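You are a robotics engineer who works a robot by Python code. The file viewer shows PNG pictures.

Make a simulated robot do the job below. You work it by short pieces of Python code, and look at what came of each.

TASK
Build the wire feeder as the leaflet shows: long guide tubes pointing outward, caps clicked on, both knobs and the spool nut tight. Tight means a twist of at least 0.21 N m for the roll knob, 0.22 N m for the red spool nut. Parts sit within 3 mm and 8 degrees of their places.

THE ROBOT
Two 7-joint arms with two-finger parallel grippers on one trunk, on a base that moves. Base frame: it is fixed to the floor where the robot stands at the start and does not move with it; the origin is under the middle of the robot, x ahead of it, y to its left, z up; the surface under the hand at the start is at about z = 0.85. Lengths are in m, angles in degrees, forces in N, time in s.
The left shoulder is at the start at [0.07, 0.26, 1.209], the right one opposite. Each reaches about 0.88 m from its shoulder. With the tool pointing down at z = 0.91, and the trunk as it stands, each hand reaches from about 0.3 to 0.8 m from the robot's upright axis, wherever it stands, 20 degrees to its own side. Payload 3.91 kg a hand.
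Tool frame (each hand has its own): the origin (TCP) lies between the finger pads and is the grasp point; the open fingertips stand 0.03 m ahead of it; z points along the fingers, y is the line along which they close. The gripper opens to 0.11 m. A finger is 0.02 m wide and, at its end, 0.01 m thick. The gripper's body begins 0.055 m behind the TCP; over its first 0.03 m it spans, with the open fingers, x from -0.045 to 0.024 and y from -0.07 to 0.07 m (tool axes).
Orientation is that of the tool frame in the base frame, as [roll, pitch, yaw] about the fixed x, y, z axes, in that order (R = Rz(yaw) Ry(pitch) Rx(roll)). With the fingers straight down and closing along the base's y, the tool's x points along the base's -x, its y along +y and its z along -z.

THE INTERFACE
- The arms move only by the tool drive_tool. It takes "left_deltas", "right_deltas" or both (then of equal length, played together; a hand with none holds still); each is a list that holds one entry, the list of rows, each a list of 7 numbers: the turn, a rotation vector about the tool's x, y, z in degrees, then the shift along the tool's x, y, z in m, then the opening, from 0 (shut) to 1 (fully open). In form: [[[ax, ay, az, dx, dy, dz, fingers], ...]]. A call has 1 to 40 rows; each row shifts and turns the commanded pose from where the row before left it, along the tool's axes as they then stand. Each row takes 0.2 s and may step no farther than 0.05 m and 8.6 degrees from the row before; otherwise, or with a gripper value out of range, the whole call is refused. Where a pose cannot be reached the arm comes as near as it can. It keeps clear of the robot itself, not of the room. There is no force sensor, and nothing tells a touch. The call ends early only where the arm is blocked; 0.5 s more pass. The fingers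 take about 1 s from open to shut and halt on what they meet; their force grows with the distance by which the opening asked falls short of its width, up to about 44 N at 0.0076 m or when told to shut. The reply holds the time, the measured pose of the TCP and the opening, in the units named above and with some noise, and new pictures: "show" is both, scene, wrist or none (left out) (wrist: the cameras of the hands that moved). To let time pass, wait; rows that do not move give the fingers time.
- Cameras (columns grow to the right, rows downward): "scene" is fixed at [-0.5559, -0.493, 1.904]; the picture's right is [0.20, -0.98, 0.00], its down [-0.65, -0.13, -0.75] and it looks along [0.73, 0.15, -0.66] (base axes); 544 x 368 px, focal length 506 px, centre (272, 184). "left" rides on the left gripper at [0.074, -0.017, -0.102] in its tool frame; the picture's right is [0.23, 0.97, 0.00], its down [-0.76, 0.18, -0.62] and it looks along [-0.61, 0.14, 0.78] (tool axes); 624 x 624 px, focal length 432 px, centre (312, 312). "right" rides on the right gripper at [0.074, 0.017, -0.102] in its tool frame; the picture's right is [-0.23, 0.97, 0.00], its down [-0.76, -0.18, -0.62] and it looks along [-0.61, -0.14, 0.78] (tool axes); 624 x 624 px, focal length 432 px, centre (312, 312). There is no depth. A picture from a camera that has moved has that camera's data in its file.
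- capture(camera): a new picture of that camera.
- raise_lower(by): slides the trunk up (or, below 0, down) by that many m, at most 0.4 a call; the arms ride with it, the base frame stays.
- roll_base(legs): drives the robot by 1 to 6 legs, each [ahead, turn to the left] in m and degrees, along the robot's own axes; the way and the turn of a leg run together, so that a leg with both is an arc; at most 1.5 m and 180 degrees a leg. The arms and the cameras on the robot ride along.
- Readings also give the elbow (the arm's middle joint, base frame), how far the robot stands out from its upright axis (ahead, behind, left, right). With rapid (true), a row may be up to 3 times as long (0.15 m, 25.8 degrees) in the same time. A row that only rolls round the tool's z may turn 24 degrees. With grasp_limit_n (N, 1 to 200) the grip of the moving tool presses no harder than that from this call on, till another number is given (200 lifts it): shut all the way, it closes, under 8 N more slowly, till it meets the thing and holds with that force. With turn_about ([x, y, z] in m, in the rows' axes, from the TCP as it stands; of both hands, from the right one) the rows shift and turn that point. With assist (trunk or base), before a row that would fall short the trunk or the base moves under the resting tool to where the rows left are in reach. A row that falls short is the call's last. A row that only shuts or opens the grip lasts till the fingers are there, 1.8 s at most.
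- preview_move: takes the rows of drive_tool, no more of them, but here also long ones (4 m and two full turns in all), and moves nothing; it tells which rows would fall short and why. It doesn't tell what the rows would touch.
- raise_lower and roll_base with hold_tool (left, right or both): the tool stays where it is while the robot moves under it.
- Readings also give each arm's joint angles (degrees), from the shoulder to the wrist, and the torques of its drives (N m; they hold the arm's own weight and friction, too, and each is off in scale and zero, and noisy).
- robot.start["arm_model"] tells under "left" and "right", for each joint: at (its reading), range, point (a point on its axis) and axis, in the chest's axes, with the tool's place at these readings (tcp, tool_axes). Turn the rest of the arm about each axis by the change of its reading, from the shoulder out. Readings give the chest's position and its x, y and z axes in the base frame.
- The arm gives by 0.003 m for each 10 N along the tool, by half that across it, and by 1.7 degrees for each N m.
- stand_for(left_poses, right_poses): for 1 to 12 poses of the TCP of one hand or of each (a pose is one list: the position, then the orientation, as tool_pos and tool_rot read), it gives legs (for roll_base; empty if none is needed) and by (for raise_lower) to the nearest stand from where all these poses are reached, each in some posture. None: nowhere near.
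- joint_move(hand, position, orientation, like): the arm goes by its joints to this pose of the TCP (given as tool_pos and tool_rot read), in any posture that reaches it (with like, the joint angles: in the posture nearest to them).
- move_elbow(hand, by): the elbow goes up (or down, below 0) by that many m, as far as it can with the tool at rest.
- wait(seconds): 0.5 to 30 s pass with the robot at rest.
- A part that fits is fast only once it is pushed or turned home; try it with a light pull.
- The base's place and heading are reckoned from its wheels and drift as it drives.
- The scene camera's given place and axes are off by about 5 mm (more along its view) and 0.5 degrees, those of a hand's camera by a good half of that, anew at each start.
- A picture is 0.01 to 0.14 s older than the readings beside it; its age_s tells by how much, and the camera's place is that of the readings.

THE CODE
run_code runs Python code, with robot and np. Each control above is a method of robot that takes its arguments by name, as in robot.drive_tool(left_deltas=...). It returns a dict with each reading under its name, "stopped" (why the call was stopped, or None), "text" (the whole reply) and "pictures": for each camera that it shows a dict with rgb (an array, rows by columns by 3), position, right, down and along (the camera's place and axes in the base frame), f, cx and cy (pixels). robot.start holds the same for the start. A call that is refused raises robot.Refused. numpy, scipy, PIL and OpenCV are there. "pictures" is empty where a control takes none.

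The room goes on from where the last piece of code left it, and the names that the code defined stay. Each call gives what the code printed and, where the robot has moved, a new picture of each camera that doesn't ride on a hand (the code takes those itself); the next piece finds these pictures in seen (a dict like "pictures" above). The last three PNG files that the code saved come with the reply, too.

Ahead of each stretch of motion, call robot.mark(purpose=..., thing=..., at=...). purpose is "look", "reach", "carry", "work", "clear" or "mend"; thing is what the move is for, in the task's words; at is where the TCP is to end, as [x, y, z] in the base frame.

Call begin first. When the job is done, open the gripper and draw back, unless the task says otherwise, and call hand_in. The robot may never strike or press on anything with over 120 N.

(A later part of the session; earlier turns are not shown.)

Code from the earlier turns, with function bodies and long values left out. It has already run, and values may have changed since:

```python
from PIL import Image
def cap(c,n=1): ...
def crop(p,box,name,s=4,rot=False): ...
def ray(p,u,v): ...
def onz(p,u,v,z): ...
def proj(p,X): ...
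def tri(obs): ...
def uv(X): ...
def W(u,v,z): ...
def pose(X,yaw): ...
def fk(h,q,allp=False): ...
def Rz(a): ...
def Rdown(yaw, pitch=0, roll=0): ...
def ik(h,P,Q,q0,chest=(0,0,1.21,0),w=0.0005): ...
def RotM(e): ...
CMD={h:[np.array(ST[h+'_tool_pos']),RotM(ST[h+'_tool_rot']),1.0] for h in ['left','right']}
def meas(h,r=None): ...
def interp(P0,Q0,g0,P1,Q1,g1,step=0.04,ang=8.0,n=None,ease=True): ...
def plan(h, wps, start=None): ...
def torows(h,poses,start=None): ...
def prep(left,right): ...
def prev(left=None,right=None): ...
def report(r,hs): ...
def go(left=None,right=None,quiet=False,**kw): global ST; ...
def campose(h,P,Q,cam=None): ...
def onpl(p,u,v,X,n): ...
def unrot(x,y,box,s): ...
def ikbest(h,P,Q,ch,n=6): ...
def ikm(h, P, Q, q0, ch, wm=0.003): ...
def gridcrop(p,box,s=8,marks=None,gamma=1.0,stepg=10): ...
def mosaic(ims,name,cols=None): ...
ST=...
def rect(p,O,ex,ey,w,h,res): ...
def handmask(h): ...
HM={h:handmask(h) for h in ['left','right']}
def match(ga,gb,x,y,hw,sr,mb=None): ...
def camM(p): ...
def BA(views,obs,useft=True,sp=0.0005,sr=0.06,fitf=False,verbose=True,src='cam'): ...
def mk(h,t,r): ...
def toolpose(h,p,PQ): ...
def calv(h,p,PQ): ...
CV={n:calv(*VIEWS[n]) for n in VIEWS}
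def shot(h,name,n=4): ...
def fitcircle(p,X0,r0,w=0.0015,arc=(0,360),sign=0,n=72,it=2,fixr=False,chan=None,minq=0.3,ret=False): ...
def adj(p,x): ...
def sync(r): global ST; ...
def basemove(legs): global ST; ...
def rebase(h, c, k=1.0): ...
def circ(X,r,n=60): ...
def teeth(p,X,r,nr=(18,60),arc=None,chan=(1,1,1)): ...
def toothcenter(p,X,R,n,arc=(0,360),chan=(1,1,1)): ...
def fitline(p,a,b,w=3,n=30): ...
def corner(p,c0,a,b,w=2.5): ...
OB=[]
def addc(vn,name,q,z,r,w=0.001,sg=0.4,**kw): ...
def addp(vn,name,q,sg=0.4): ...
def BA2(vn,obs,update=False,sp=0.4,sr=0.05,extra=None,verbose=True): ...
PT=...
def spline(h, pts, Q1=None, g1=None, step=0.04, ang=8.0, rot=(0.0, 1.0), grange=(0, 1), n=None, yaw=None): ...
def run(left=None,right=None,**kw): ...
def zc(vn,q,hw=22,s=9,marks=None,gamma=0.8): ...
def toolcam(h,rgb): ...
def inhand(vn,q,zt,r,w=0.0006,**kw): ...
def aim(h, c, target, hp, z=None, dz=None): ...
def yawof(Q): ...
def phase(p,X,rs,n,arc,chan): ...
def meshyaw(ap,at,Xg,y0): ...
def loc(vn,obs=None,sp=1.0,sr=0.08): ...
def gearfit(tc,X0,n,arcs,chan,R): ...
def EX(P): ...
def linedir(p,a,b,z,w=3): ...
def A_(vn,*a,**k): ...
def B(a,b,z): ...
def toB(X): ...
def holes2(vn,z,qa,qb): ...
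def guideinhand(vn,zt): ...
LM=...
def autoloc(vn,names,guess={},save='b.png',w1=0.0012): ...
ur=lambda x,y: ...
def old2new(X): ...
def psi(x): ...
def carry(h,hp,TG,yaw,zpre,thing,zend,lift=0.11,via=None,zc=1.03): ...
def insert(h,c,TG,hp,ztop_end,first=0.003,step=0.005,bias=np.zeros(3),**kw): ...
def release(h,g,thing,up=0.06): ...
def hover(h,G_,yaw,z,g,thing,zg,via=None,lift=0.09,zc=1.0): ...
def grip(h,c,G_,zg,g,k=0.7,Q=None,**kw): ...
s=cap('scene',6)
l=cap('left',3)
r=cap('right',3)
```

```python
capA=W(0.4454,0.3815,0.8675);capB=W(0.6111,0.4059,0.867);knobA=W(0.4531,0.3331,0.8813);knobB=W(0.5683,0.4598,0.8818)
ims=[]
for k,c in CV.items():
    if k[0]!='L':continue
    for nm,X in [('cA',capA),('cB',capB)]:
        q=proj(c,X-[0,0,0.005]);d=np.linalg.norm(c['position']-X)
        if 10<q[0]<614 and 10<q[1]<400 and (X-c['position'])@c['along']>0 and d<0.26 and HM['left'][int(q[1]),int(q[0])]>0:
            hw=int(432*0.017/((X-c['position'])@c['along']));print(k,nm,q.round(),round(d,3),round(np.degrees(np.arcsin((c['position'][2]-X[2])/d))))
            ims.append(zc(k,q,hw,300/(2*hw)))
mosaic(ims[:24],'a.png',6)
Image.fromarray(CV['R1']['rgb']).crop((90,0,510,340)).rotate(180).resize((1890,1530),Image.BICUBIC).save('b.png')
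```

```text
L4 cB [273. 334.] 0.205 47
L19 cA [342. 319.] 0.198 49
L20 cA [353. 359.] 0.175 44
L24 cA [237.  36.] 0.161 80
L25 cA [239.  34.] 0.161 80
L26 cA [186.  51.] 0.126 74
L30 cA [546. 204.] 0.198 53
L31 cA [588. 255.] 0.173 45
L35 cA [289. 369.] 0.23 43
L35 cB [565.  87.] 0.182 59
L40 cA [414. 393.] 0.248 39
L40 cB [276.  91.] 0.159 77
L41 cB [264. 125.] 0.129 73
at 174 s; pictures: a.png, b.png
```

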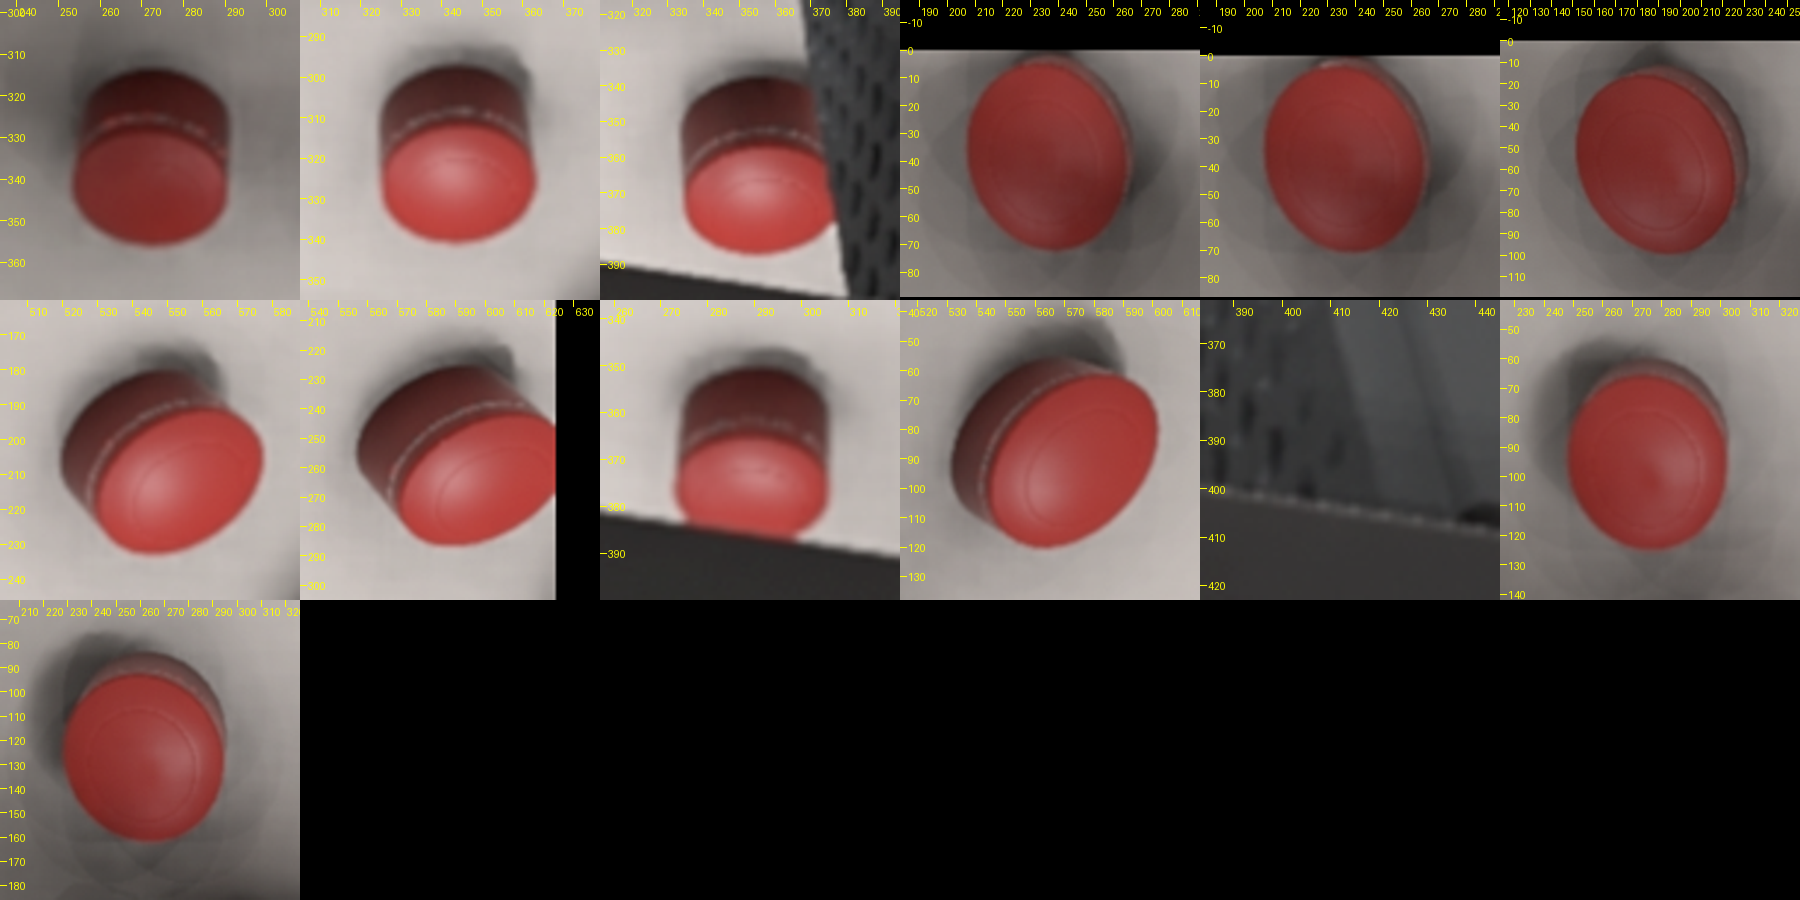

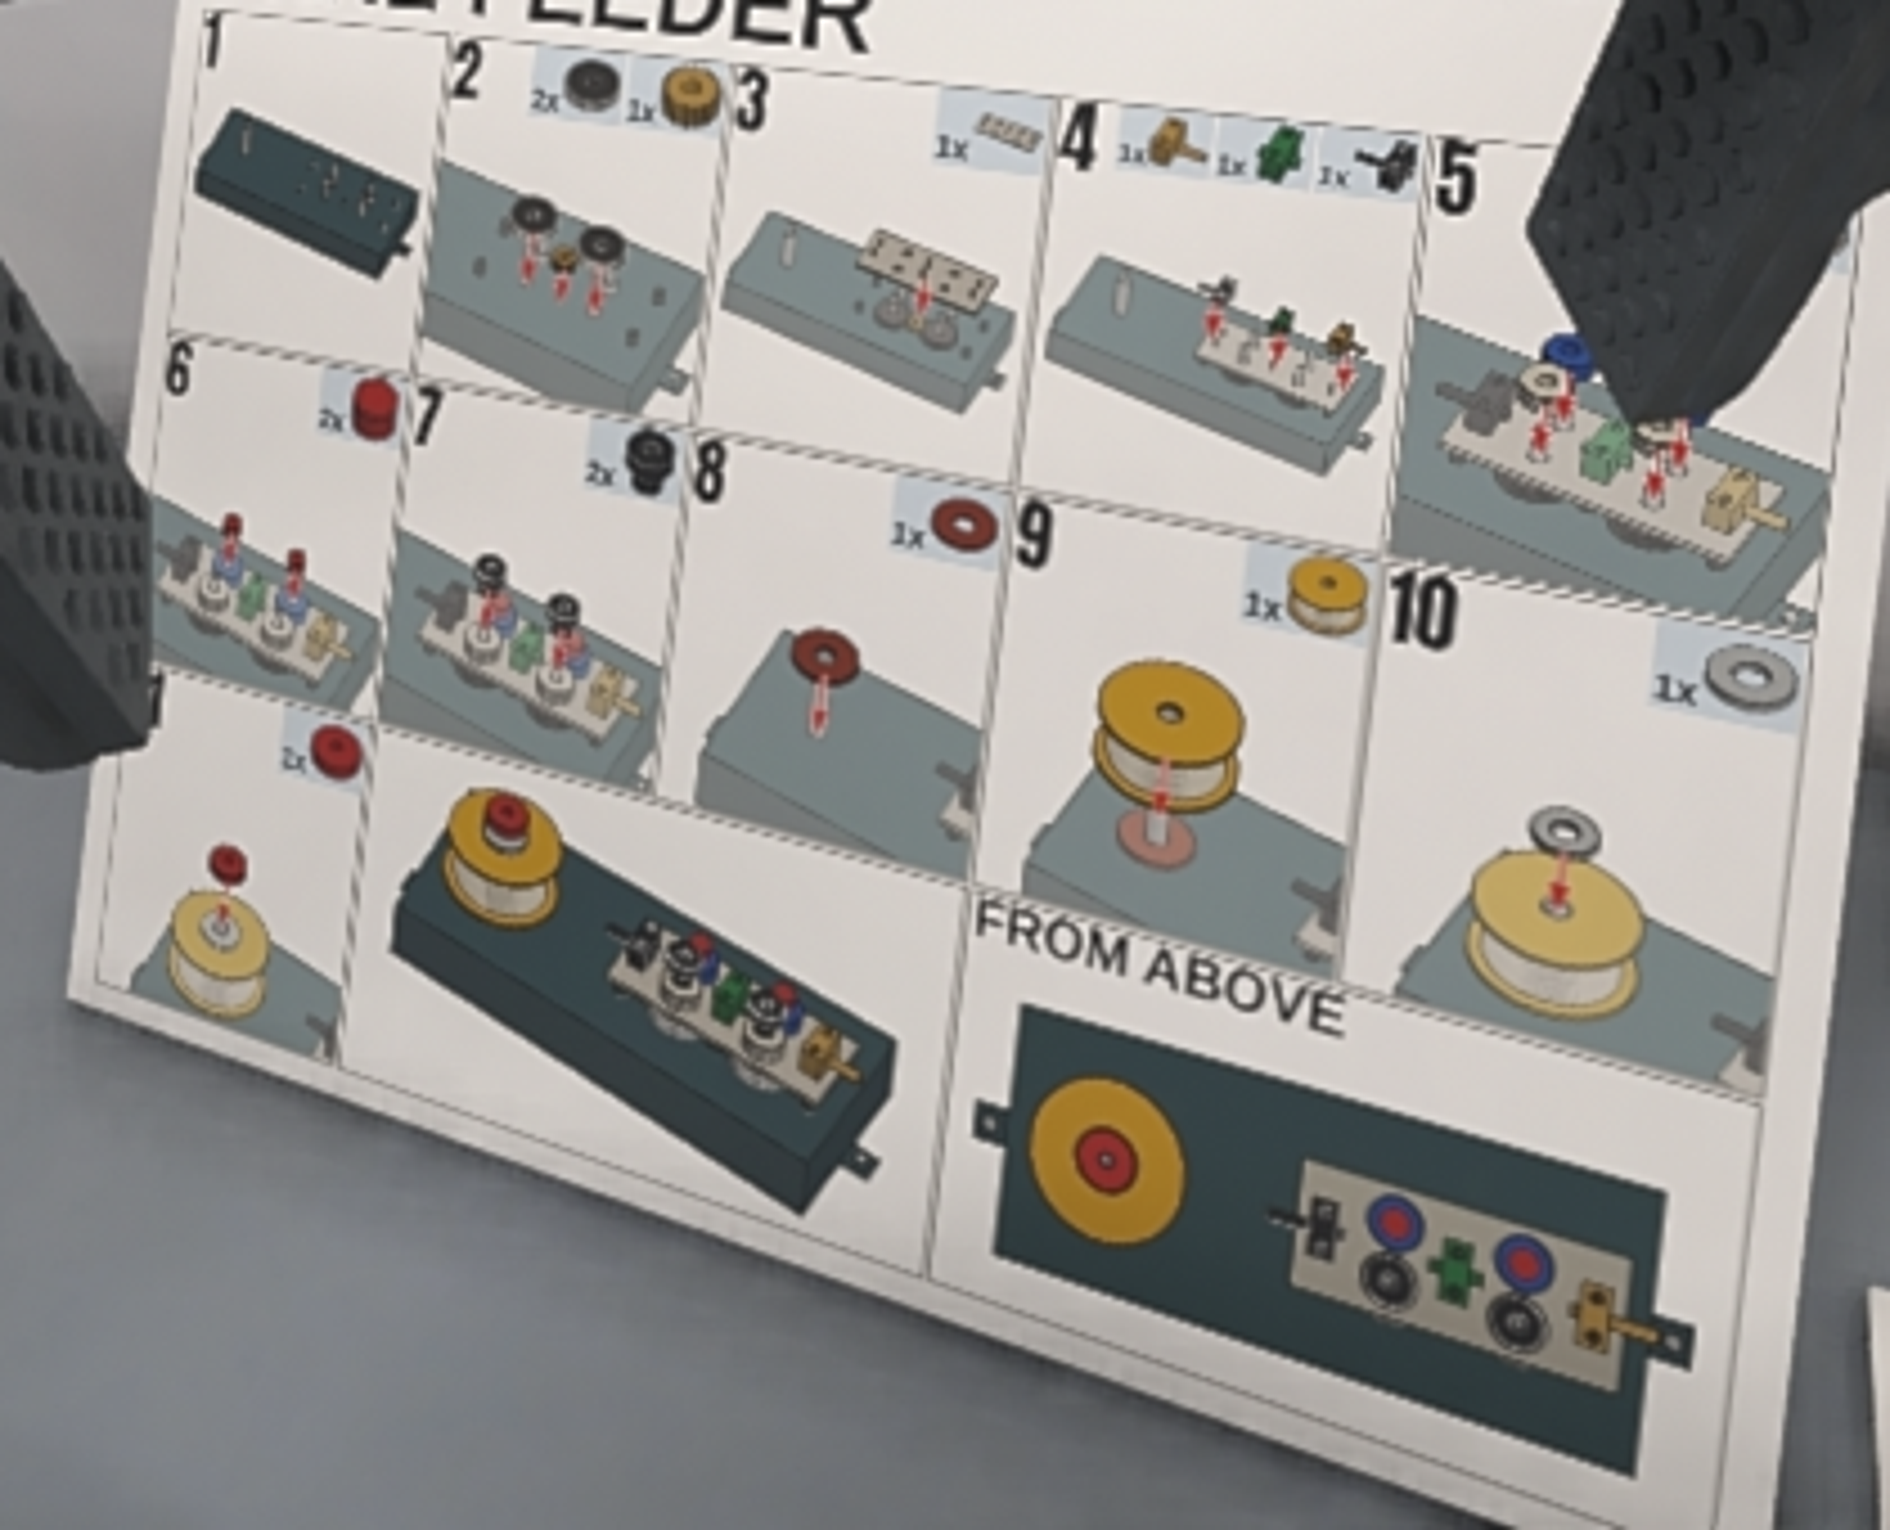

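```python
release('left',0.33,'the second blue roll')
hover('left',capA,psi(150),0.925,0.27,'the first red cap',0.888,via=[W(0.45,0.19,1.035)])
c=shot('left','L44');Image.fromarray(c['rgb']).resize((1248,1248),Image.BICUBIC).save('a.png');print(proj(c,capA))
```

```text
16 rows: every row is in reach
left P [0.5724 0.1283 0.927 ] err mm [0.  0.6 2. ] rot err [-0.17 -0.11  0.06] w 0.0309 
   q [108.3, 46.2, -122.6, 125.7, -67.0, -0.6, -48.8] tq [22.51, -2.11, 5.9, 0.5, -0.08, -0.05, 0.09]
t 178.5 stopped None chest [0.0613, 0.0005, 1.2133]
[303.3847 206.383 ]
at 179 s; pictures: scene, a.png
```

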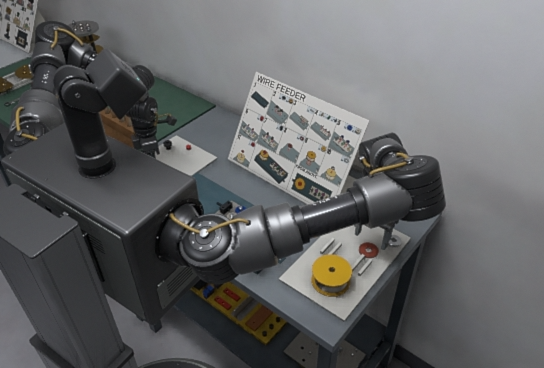

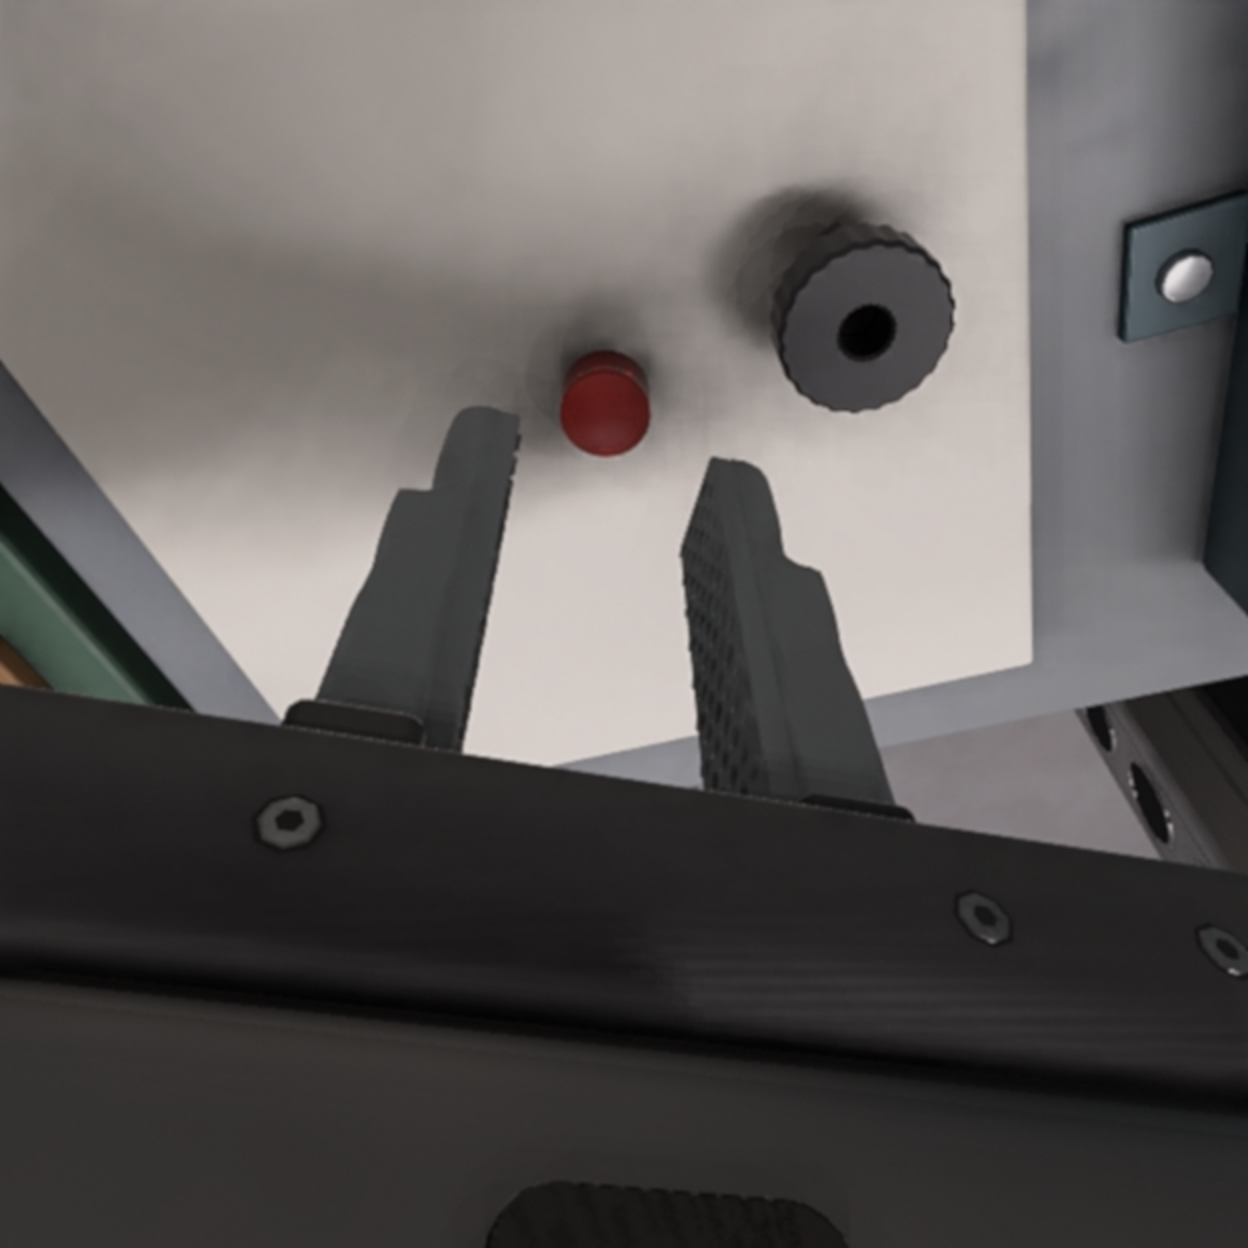

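```python
c=CV['L44'];print(c['P'])
f=addc('L44','capA',(303,206),0.8675,0.0086,0.0008)
d=c['position']-f['X'];a=np.degrees(np.arctan2(d[1],d[0]))
fb=fitcircle(c,np.r_[f['X'][:2],0.856],f['r'],0.001,arc=(a-60,a+60),fixr=True);print(uv(fb['X']),uv(f['X']))
fk=addc('L44','knobA',(433,166),0.8813,0.0047,0.001)
ims=[zc('L44',f['uv']-[0,5],36,10,[f['E'],fb['E'],f['uv']]),zc('L44',fk['uv']-[0,8],60,6,[fk['E'],fk['uv']],gamma=0.5)]
mosaic(ims,'a.png')
# multi-view of capA
obs=[]
for k in ['L19','L24','L26','L30','L44']:
    cc=CV[k];ff=fitcircle(cc,capA,0.0086,0.0012);obs.append((cc,*ff['uv']));print(k,uv(ff['X']),ff['r']*2e3,ff['mad'])
X,res=tri(obs);print(uv(X),res)
```

```text
[0.5725 0.1278 0.9266]
L44 capA [0.4449 0.3819 0.8675] d 17.74 mad 0.05 71
[0.4448 0.382  0.856 ] [0.4449 0.3819 0.8675]
L44 knobA [0.4529 0.3332 0.8813] d 9.71 mad 0.04 72
L19 [0.4455 0.3805 0.8675] 17.367972170822036 0.04014059114876116
L24 [0.4448 0.3813 0.8675] 17.875988966509208 0.02644920228778505
L26 [0.4458 0.3817 0.8675] 15.92182243136123 0.24948063784448365
L30 [0.4451 0.3815 0.8675] 17.86285637757462 0.12755706610202006
L44 [0.4449 0.3819 0.8675] 17.749756370128175 0.04245307731000347
[0.4454 0.3815 0.8682] [array([-1.1, -0.5]), array([-0.8, -1.8]), array([0. , 2.6]), array([1.4, 0.2]), array([ 0.7, -0.5])]
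at 179 s; pictures: a.png
```

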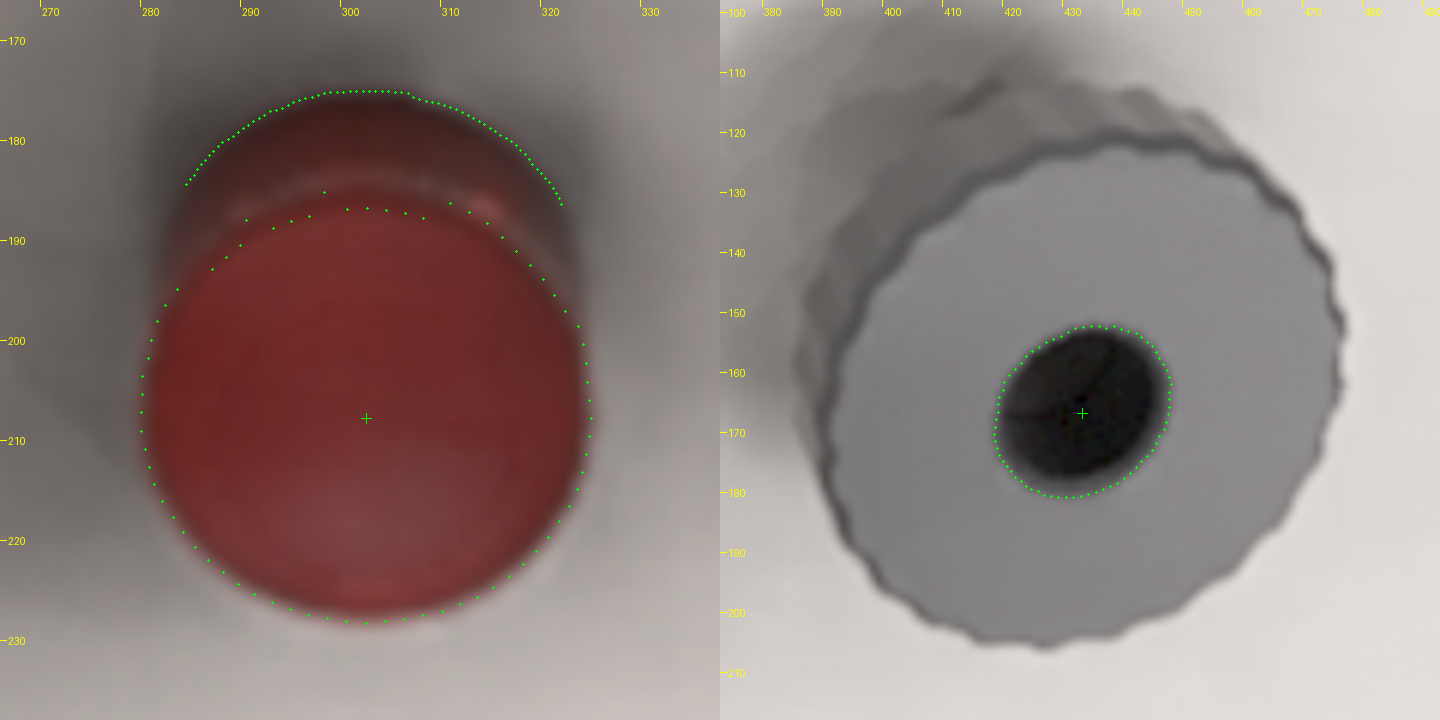

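```python
G=f['X'].copy()
grip('left',c,G,0.8885,0.27,k=0.7,grasp_limit_n=200)
c=shot('left','L45');print(c['P'],G)
zt=c['P'][2]-0.8675
fh=inhand('L45',(302,250),zt,0.00887,0.001)
mosaic([zc('L45',fh['uv'],60,7,[fh['E'],fh['uv']])],'a.png')
```

```text
left P [0.5714 0.1287 0.888 ] err mm [-0.7  0.3 -0.5] rot err [-0.17 -0.11  0.06] w 0.017 
   q [102.5, 45.7, -123.5, 123.4, -64.6, -5.6, -50.8] tq [22.36, -2.21, 5.19, 0.87, -0.1, 0.09, -0.01]
t 180.6 stopped None chest [0.0613, 0.0002, 1.2133]
[0.571  0.1286 0.8882] [0.5721 0.1284 0.8675]
in hand [ 2.11  0.05 20.71] d 17.41 mad 0.14 58
at 181 s; pictures: scene, a.png
```

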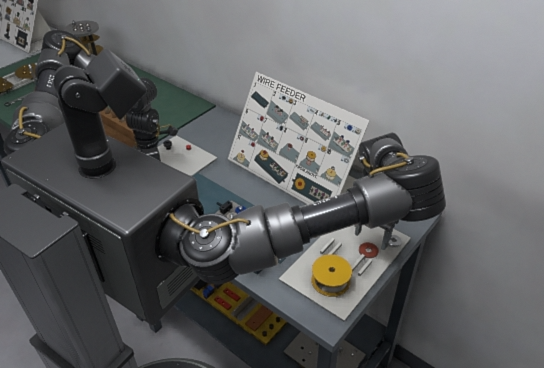

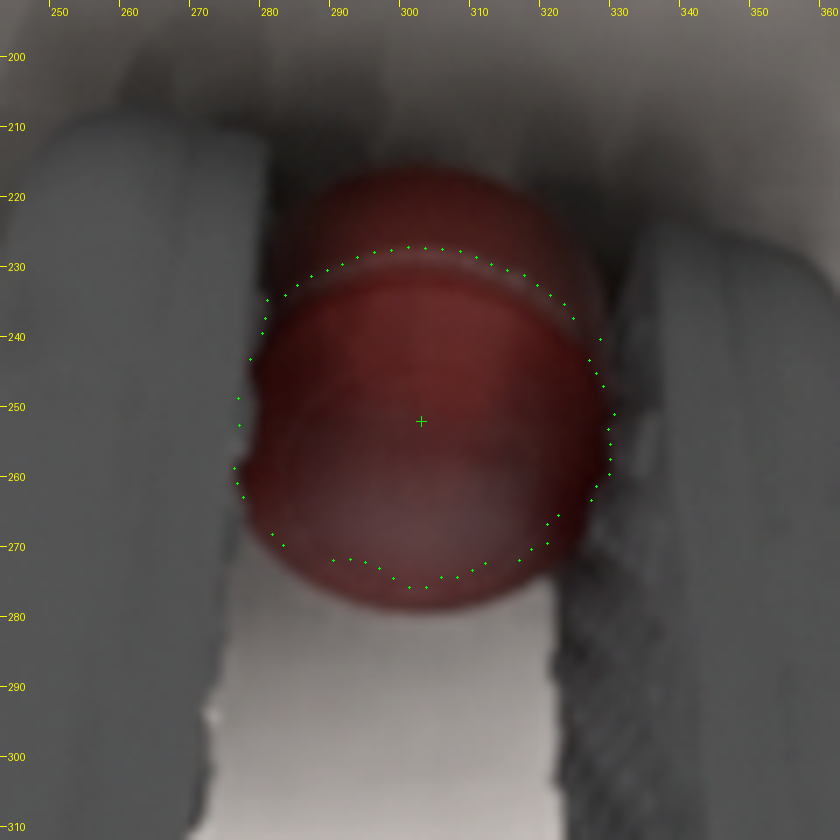

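```python
fh=inhand('L45',(303,256),zt,0.00887,0.0006,fixr=True)
tc=toolcam('left',CV['L45']['rgb'])
fb=fitcircle(tc,np.r_[fh['X'][:2],zt+0.0115],0.00887,0.0008,arc=(-70,45),fixr=True);print(fb['X']*1e3)
mosaic([zc('L45',fh['uv'],60,7,[fh['E'],fh['uv'],fb['E']])],'a.png')
hpc=fh['X'].copy()
# cap bottom 5 mm above the pin top
zpre=0.937+0.005+0.0115+zt
carry('left',hpc,PT['iR'],psi(150),zpre,'the first red cap',0.9286+0.0115+zt,via=[W(0.45,0.19,1.035)])
c=shot('left','L46');Image.fromarray(c['rgb']).resize((1248,1248),Image.BICUBIC).save('b.png')
for k in LM: print(k,proj(c,PT[k]).round(1))
```

```text
in hand [ 0.31  0.42 20.71] d 17.74 mad 0.15 62
[ 0.2646  0.1731 32.2132]
16 rows: every row is in reach
left P [ 0.376  -0.2651  0.9755] err mm [-0.2 -1.2  1.3] rot err [-0.17 -0.11  0.11] w 0.017 
   q [111.1, -19.8, -108.1, 92.4, -63.5, 18.7, -11.1] tq [23.19, 3.83, 6.09, -1.91, -0.15, 0.0, 0.03]
t 184.3 stopped None chest [0.061, 0.0006, 1.2094]
dL [163.7 351.1]
dR [328.2 312. ]
iL [123.5 281.9]
iR [302.3 232.8]
hRn [327.1 273.6]
hRf [303.8 204.6]
hLn [179.8 311. ]
hLf [141.8 251. ]
gCn [240.4 310.3]
gCf [217.9 267.1]
gLn [ 80.9 349.8]
gLf [ 48.3 312.8]
gRn [425.8 264.4]
gRf [417.4 213.3]
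at 184 s; pictures: scene, a.png, b.png
```

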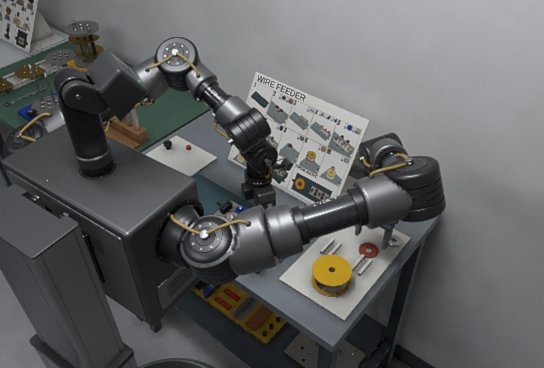

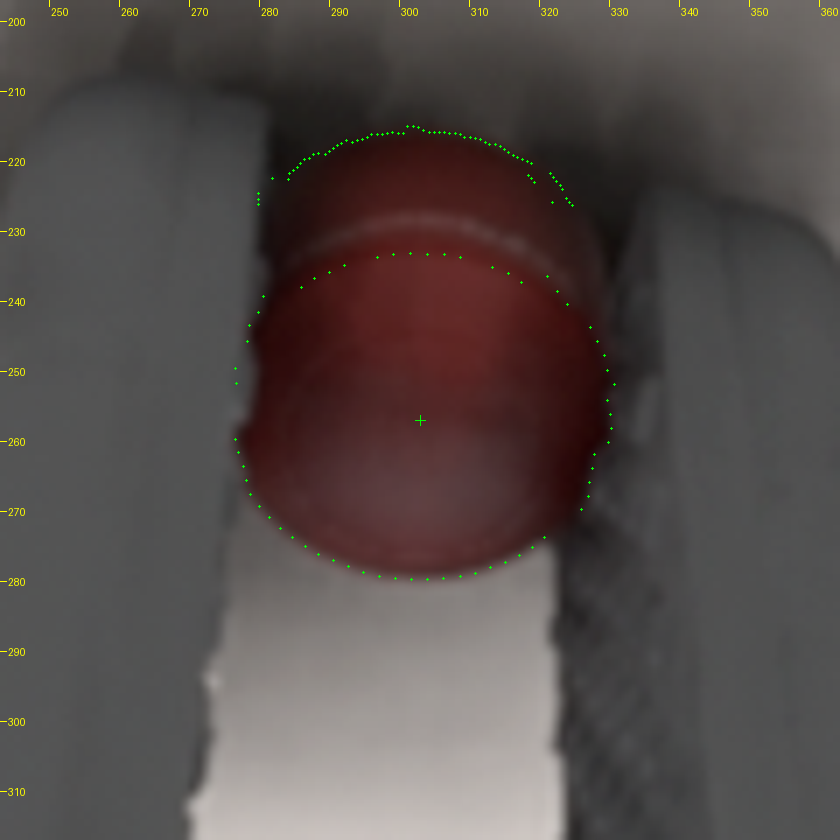

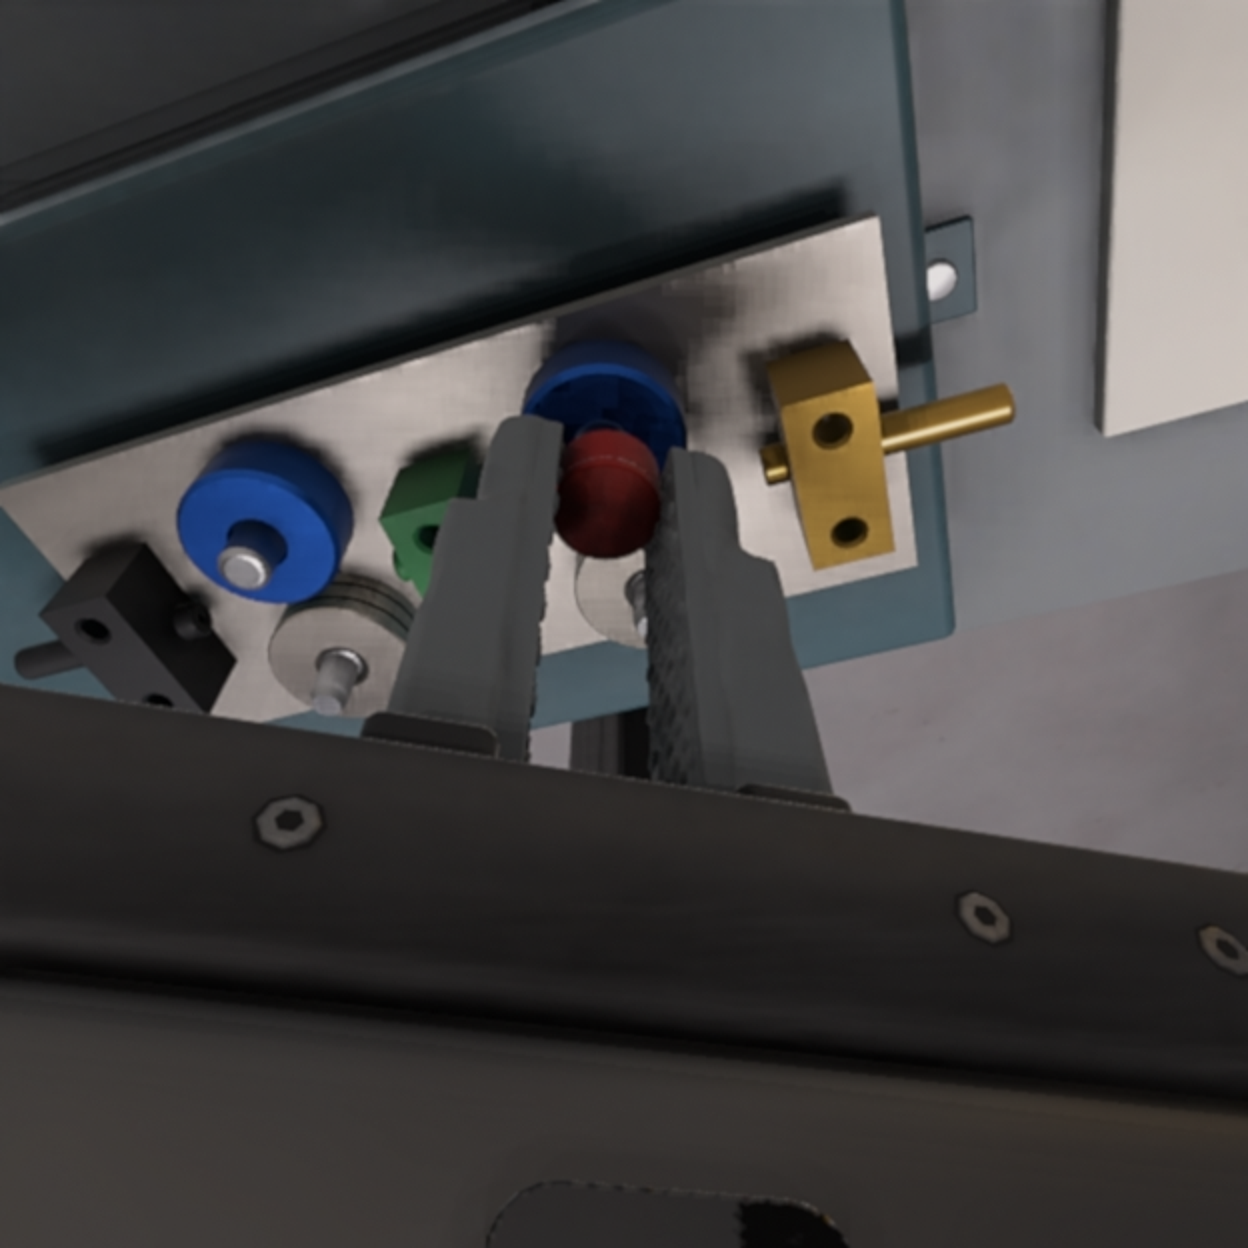

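```python
c=autoloc('L46',['iL','gLf','gRn','gRf','dL'],guess={'iL':(122.5,284.5),'dL':(164,353)})
fb=fitcircle(c,np.r_[PT['iR'][:2],0.9286],0.016,0.0015,arc=(psi(150)-180-80+0,psi(150)-180+80),fixr=True);print('blue',toB(fb['X']),fb['mad'])
fb2=fitcircle(c,np.r_[PT['iL'][:2],0.9286],0.016,0.0015);print('blueL',toB(fb2['X']),fb2['r'],fb2['mad'])
fh=inhand('L46',(303,256),zt,0.00887,0.0006,fixr=True)
tc=toolcam('left',CV['L46']['rgb'])
fb3=fitcircle(tc,np.r_[fh['X'][:2],zt+0.0115],0.00887,0.0008,arc=(-70,45),fixr=True);print(fb3['X']*1e3)
mosaic([zc('L46',(303,225),70,7,[fh['E'],fh['uv'],fb['E'],fb3['E']],gamma=0.6)],'a.png')
print(toB(c['P']+c['Q']@(hpc+[0,0,0.0115])))
```

```text
iL [15.41 37.  ] 0.1 44
  gLf [ 9.77 77.72] 0.07 66
  gRn [-11.95 -75.91] 0.12 72
  gRf [ 10.2  -75.89] 0.07 72
  dL [-17.77  36.71] 0.09 65
loc L46 [ 0.36 -0.76 -0.45 -0.03  0.03 -0.03] res [[-0.3, -0.9], [1.4, -0.9], [0.0, -0.0], [0.1, 0.2], [-0.1, 0.4]]
blue [ 17.1  -35.69 928.6 ] 0.07401956231126855
blueL [ 17.65  35.41 928.6 ] 0.015853888735565678 0.04797146620731316
in hand [ 0.45  0.36 20.71] d 17.74 mad 0.06 58
[ 0.5962  0.3042 32.2132]
[ 17.89 -37.24 942.48]
at 184 s; pictures: b.png, a.png
```

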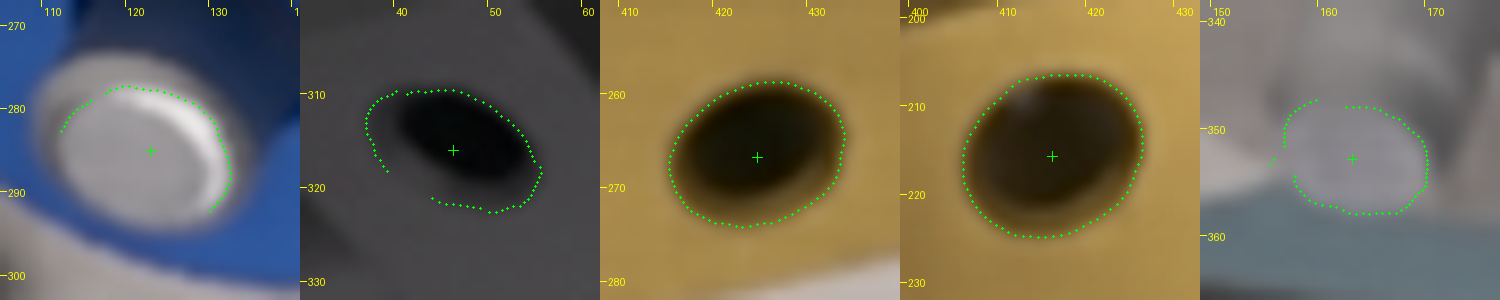

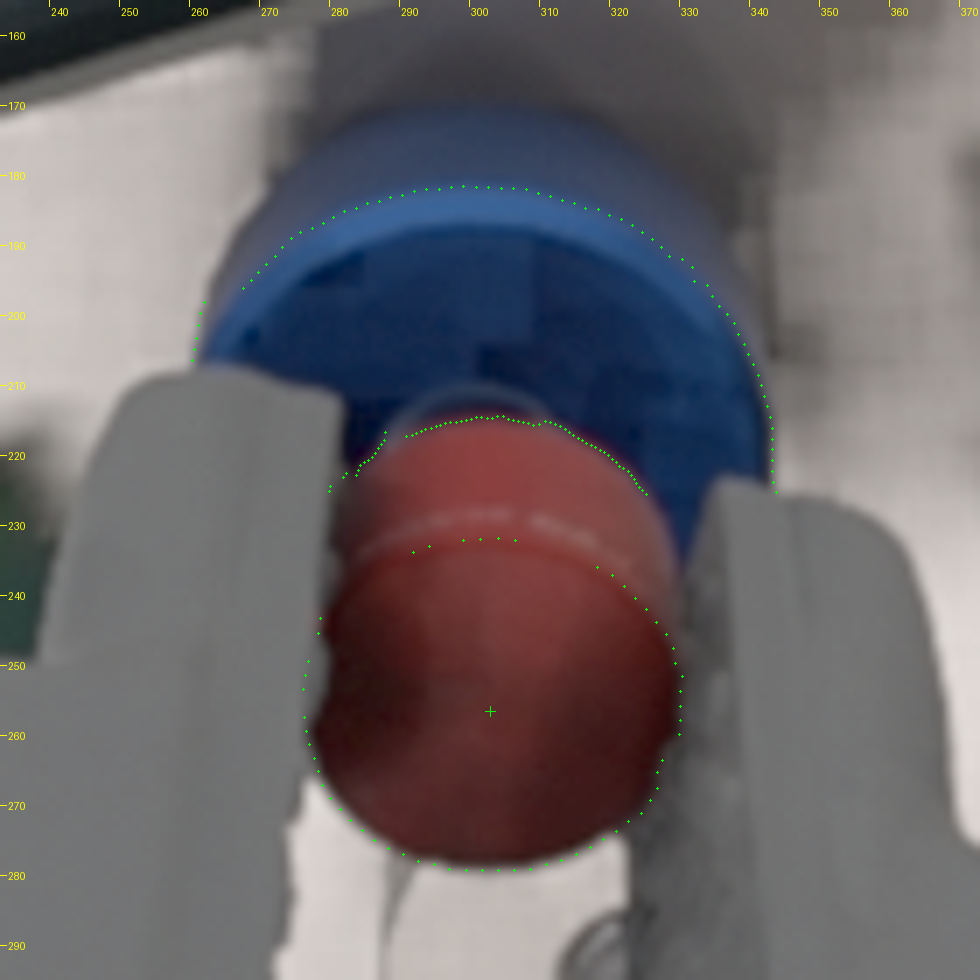

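```python
hpc=np.array([0.00045,0.00033,zt])
tq0=np.array(ST['left_joint torques'])
insert('left',c,PT['iR'],hpc,0.9286+0.0115+0.0003,first=0.003,step=0.004)
c=shot('left','L47')
c=autoloc('L47',['iL','gLf','gRn','gRf'],save='b.png')
print('cap foot',toB(c['P']+c['Q']@(hpc+[0,0,0.0115])),CMD['left'][0]-c['P'])
fh=inhand('L47',(303,256),zt,0.00887,0.0006,fixr=True)
mosaic([zc('L47',(303,235),70,7,[fh['E'],fh['uv']],gamma=0.6)],'a.png')
```

```text
offset mm (u,v,z of held point from target) [ 1.31 -1.18 16.98]
left P [ 0.3745 -0.2623  0.9631] err mm [-1.1 -0.1  2.5] rot err [-0.17 -0.11  0.21] w 0.017 
   q [109.7, -20.0, -109.0, 92.6, -63.1, 17.2, -10.9] tq [19.89, 2.61, 4.29, -1.69, -0.14, 0.11, -0.03]
t 185.9 stopped None chest [0.0609, 0.0011, 1.2095]
  iL [14.91 36.21] 0.07 46
  gLf [ 9.43 76.63] 0.08 66
  gRn [-12.16 -76.28] 0.1 72
  gRf [  9.81 -76.25] 0.08 72
loc L47 [ 1.06 -0.68 -0.23 -0.05  0.03 -0.06] res [[-0.9, -0.6], [0.7, -0.2], [0.1, 0.4], [0.1, 0.3]]
cap foot [ 16.88 -35.66 929.92] [-0.0007  0.0012 -0.0015]
in hand [ 0.45  0.36 20.71] d 17.74 mad 0.11 57
at 186 s; pictures: scene, b.png, a.png
```

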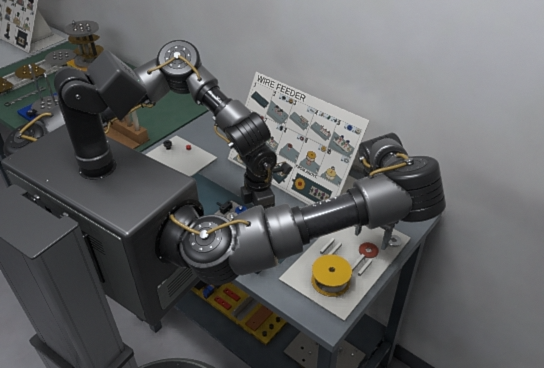

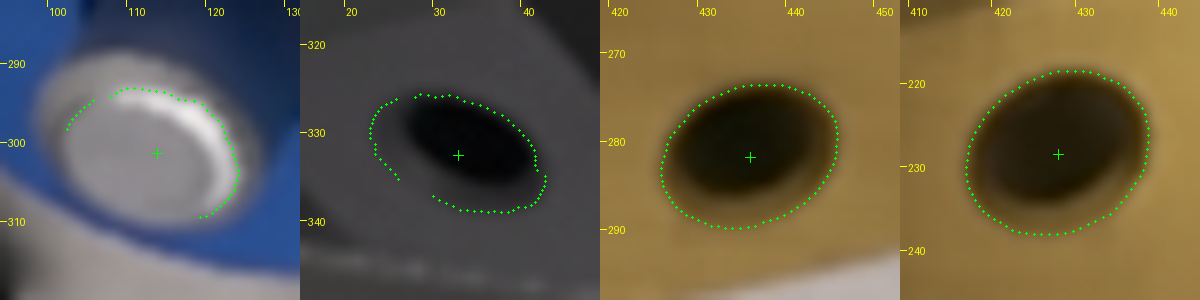

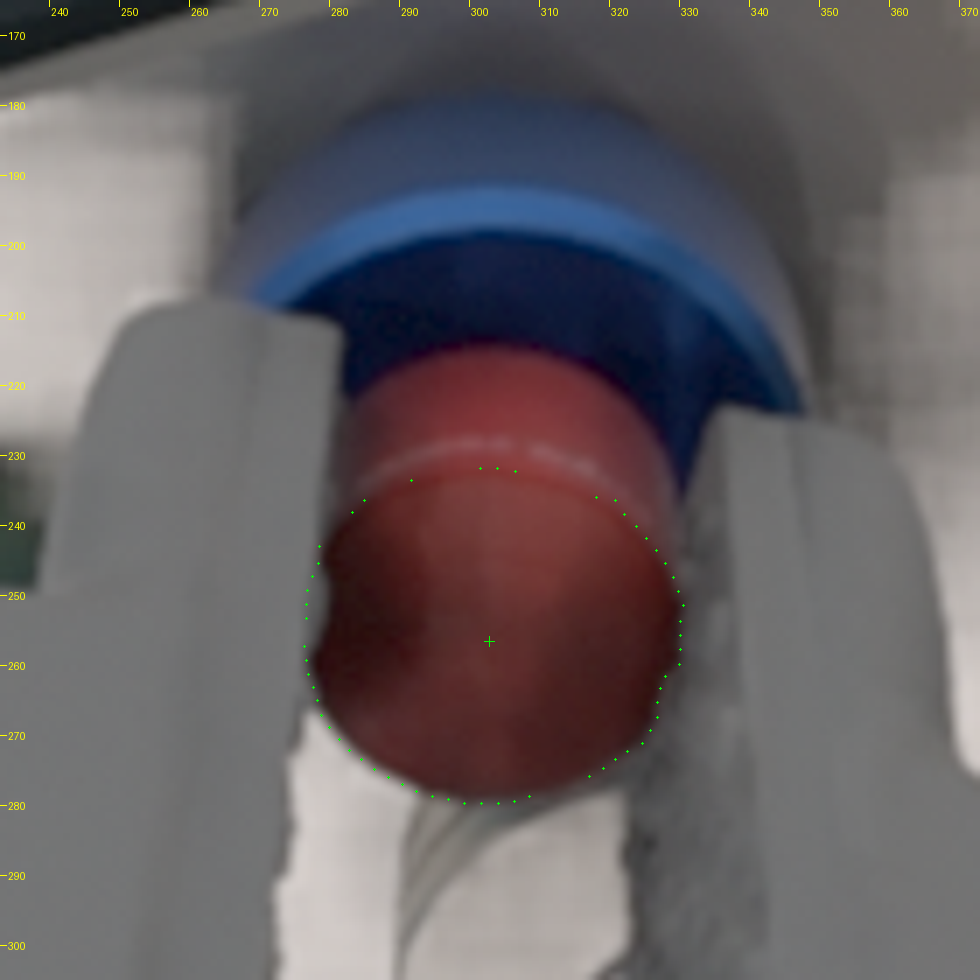

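```python
def force(h,tq,tq0):
    # estimate of the wrench on the tool from the change of the drive torques
    return np.array(tq)-np.array(tq0)
P0=CMD['left'][0].copy()
robot.mark(purpose='work',thing='the first red cap',at=(c['P']-[0,0,0.001]).tolist())
go([dict(P=P0-[0,0,0.008],n=3)])
c=shot('left','L48')
c=autoloc('L48',['iL','gLf','gRn','gRf'],save=None)
print('cap foot',toB(c['P']+c['Q']@(hpc+[0,0,0.0115])),CMD['left'][0]-c['P'])
fh=inhand('L48',(303,256),zt,0.00887,0.0006,fixr=True)
mosaic([zc('L47',(303,235),70,6,None,gamma=0.6),zc('L48',(303,235),70,6,[fh['E'],fh['uv']],gamma=0.6)],'a.png')
```

```text
left P [ 0.3757 -0.2622  0.9618] err mm [0.1 0.  9.2] rot err [-0.31 -0.08  0.41] w 0.017 
   q [109.5, -20.1, -109.1, 92.5, -63.1, 16.9, -10.9] tq [11.9, 0.22, 0.8, 0.3, 0.2, -0.08, 0.0]
t 186.7 stopped None chest [0.0594, 0.0006, 1.2105]
  iL [14.91 37.49] 0.1 44
  gLf [ 9.34 78.31] 0.08 57
  gRn [-12.38 -76.08] 0.05 72
  gRf [  9.84 -76.04] 0.02 72
loc L48 [ 0.34 -0.72 -1.32 -0.07  0.04 -0.07] res [[-0.8, -0.6], [0.9, -0.3], [0.1, 0.4], [0.1, 0.4]]
cap foot [ 16.65 -35.65 929.09] [-0.0005  0.001  -0.0087]
in hand [ 0.44  0.33 20.71] d 17.74 mad 0.1 61
at 187 s; pictures: scene, a.png
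```

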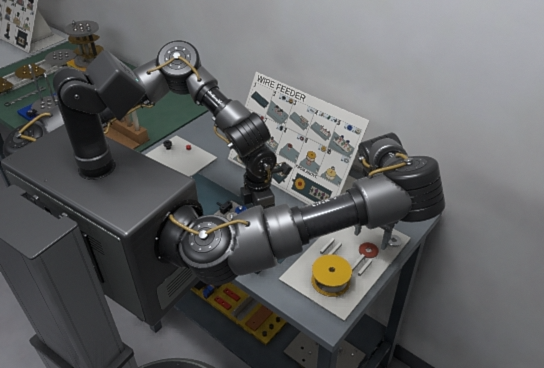

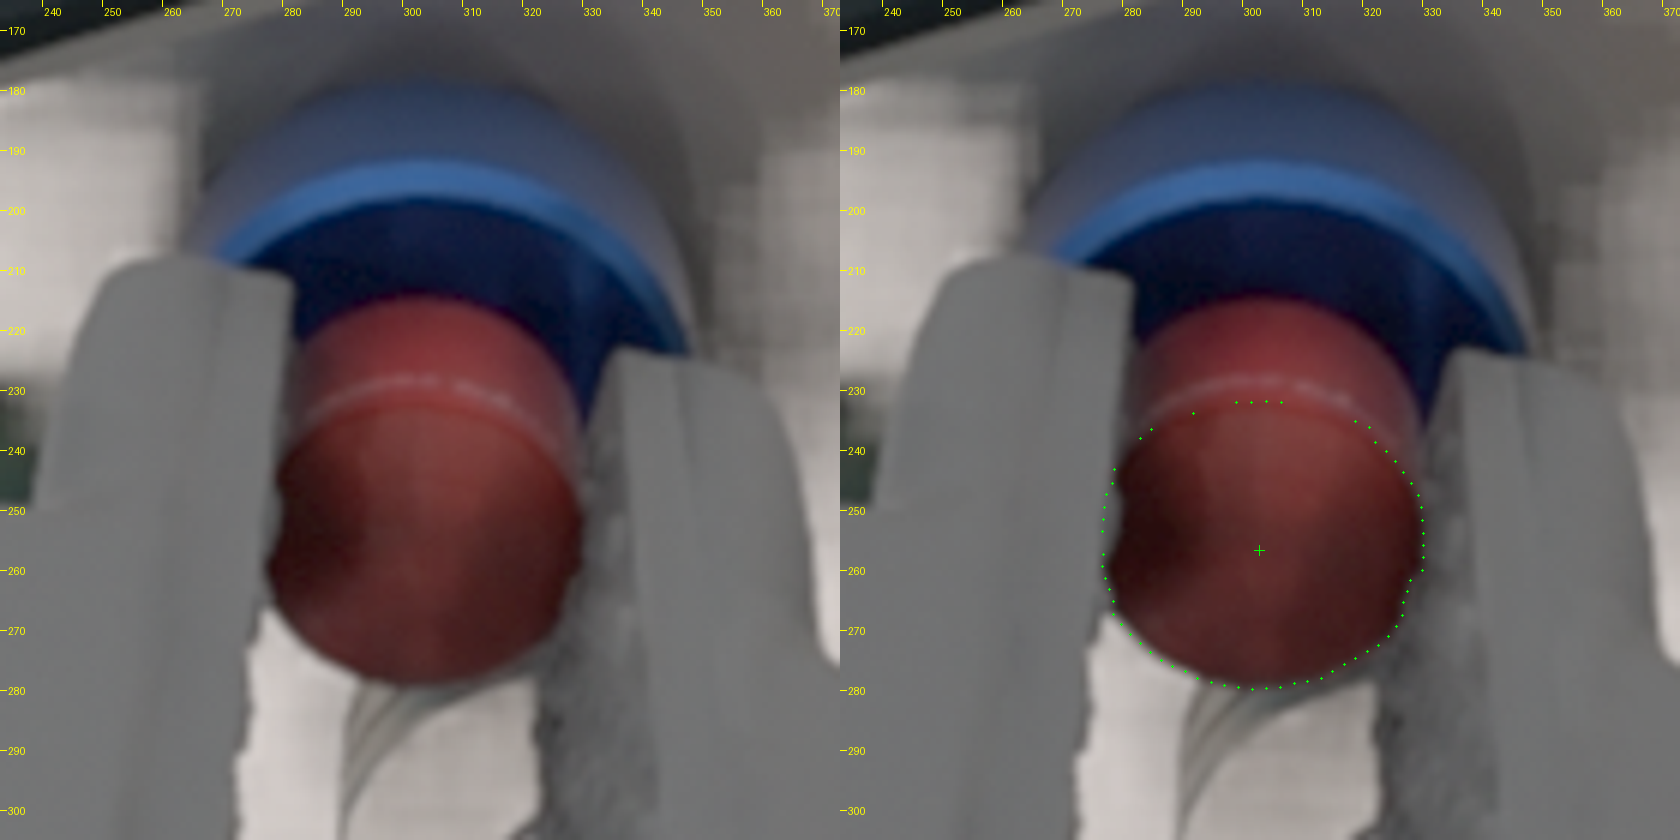

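```python
robot.mark(purpose='work',thing='the first red cap (light pull)',at=c['P'].tolist())
go([dict(P=P0+[0,0,0.003],n=3)])
c=shot('left','L49')
c=autoloc('L49',['iL','gLf','gRn','gRf'],save=None)
print('cap foot',toB(c['P']+c['Q']@(hpc+[0,0,0.0115])),CMD['left'][0]-c['P'])
for vn in ['L47','L48','L49']: print(vn,[(o[1],np.round(o[2:4],2)) for o in OB if o[0]==vn])
fh=inhand('L49',(303,256),zt,0.00887,0.0006,fixr=True)
mosaic([zc('L48',(303,235),70,6,None,gamma=0.6),zc('L49',(303,235),70,6,[fh['E'],fh['uv']],gamma=0.6)],'a.png')
```

```text
left P [ 0.3759 -0.2624  0.9618] err mm [ 0.3 -0.2 -1.8] rot err [0.08 0.05 0.21] w 0.017 
   q [109.6, -20.1, -108.9, 92.6, -63.3, 17.3, -10.9] tq [25.78, 3.74, 6.77, -4.02, 0.17, -0.5, 0.03]
t 187.6 stopped None chest [0.0599, -0.0009, 1.2101]
  iL [15.31 37.31] 0.1 44
  gLf [ 9.73 77.95] 0.06 64
  gRn [-11.83 -75.67] 0.08 72
  gRf [ 10.26 -75.62] 0.05 72
loc L49 [ 0.16 -0.98 -0.69 -0.07  0.04 -0.07] res [[-0.8, -0.6], [0.8, -0.3], [0.1, 0.4], [0.2, 0.4]]
cap foot [ 16.6  -35.67 928.98] [-0.0005  0.0012  0.0024]
L47 [('iL', array([113.91, 301.41])), ('gLf', array([ 32.98, 332.6 ])), ('gRn', array([436.02, 281.87])), ('gRf', array([427.99, 228.59]))]
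L48 [('iL', array([112.22, 302.19])), ('gLf', array([ 30.59, 333.63])), ('gRn', array([436.43, 282.82])), ('gRf', array([428.47, 229.14]))]
L49 [('iL', array([112.61, 302.25])), ('gLf', array([ 31.6 , 333.44])), ('gRn', array([436.52, 282.71])), ('gRf', array([428.47, 229.25]))]
in hand [ 0.39  0.32 20.71] d 17.74 mad 0.11 60
at 188 s; pictures: scene, a.png
```

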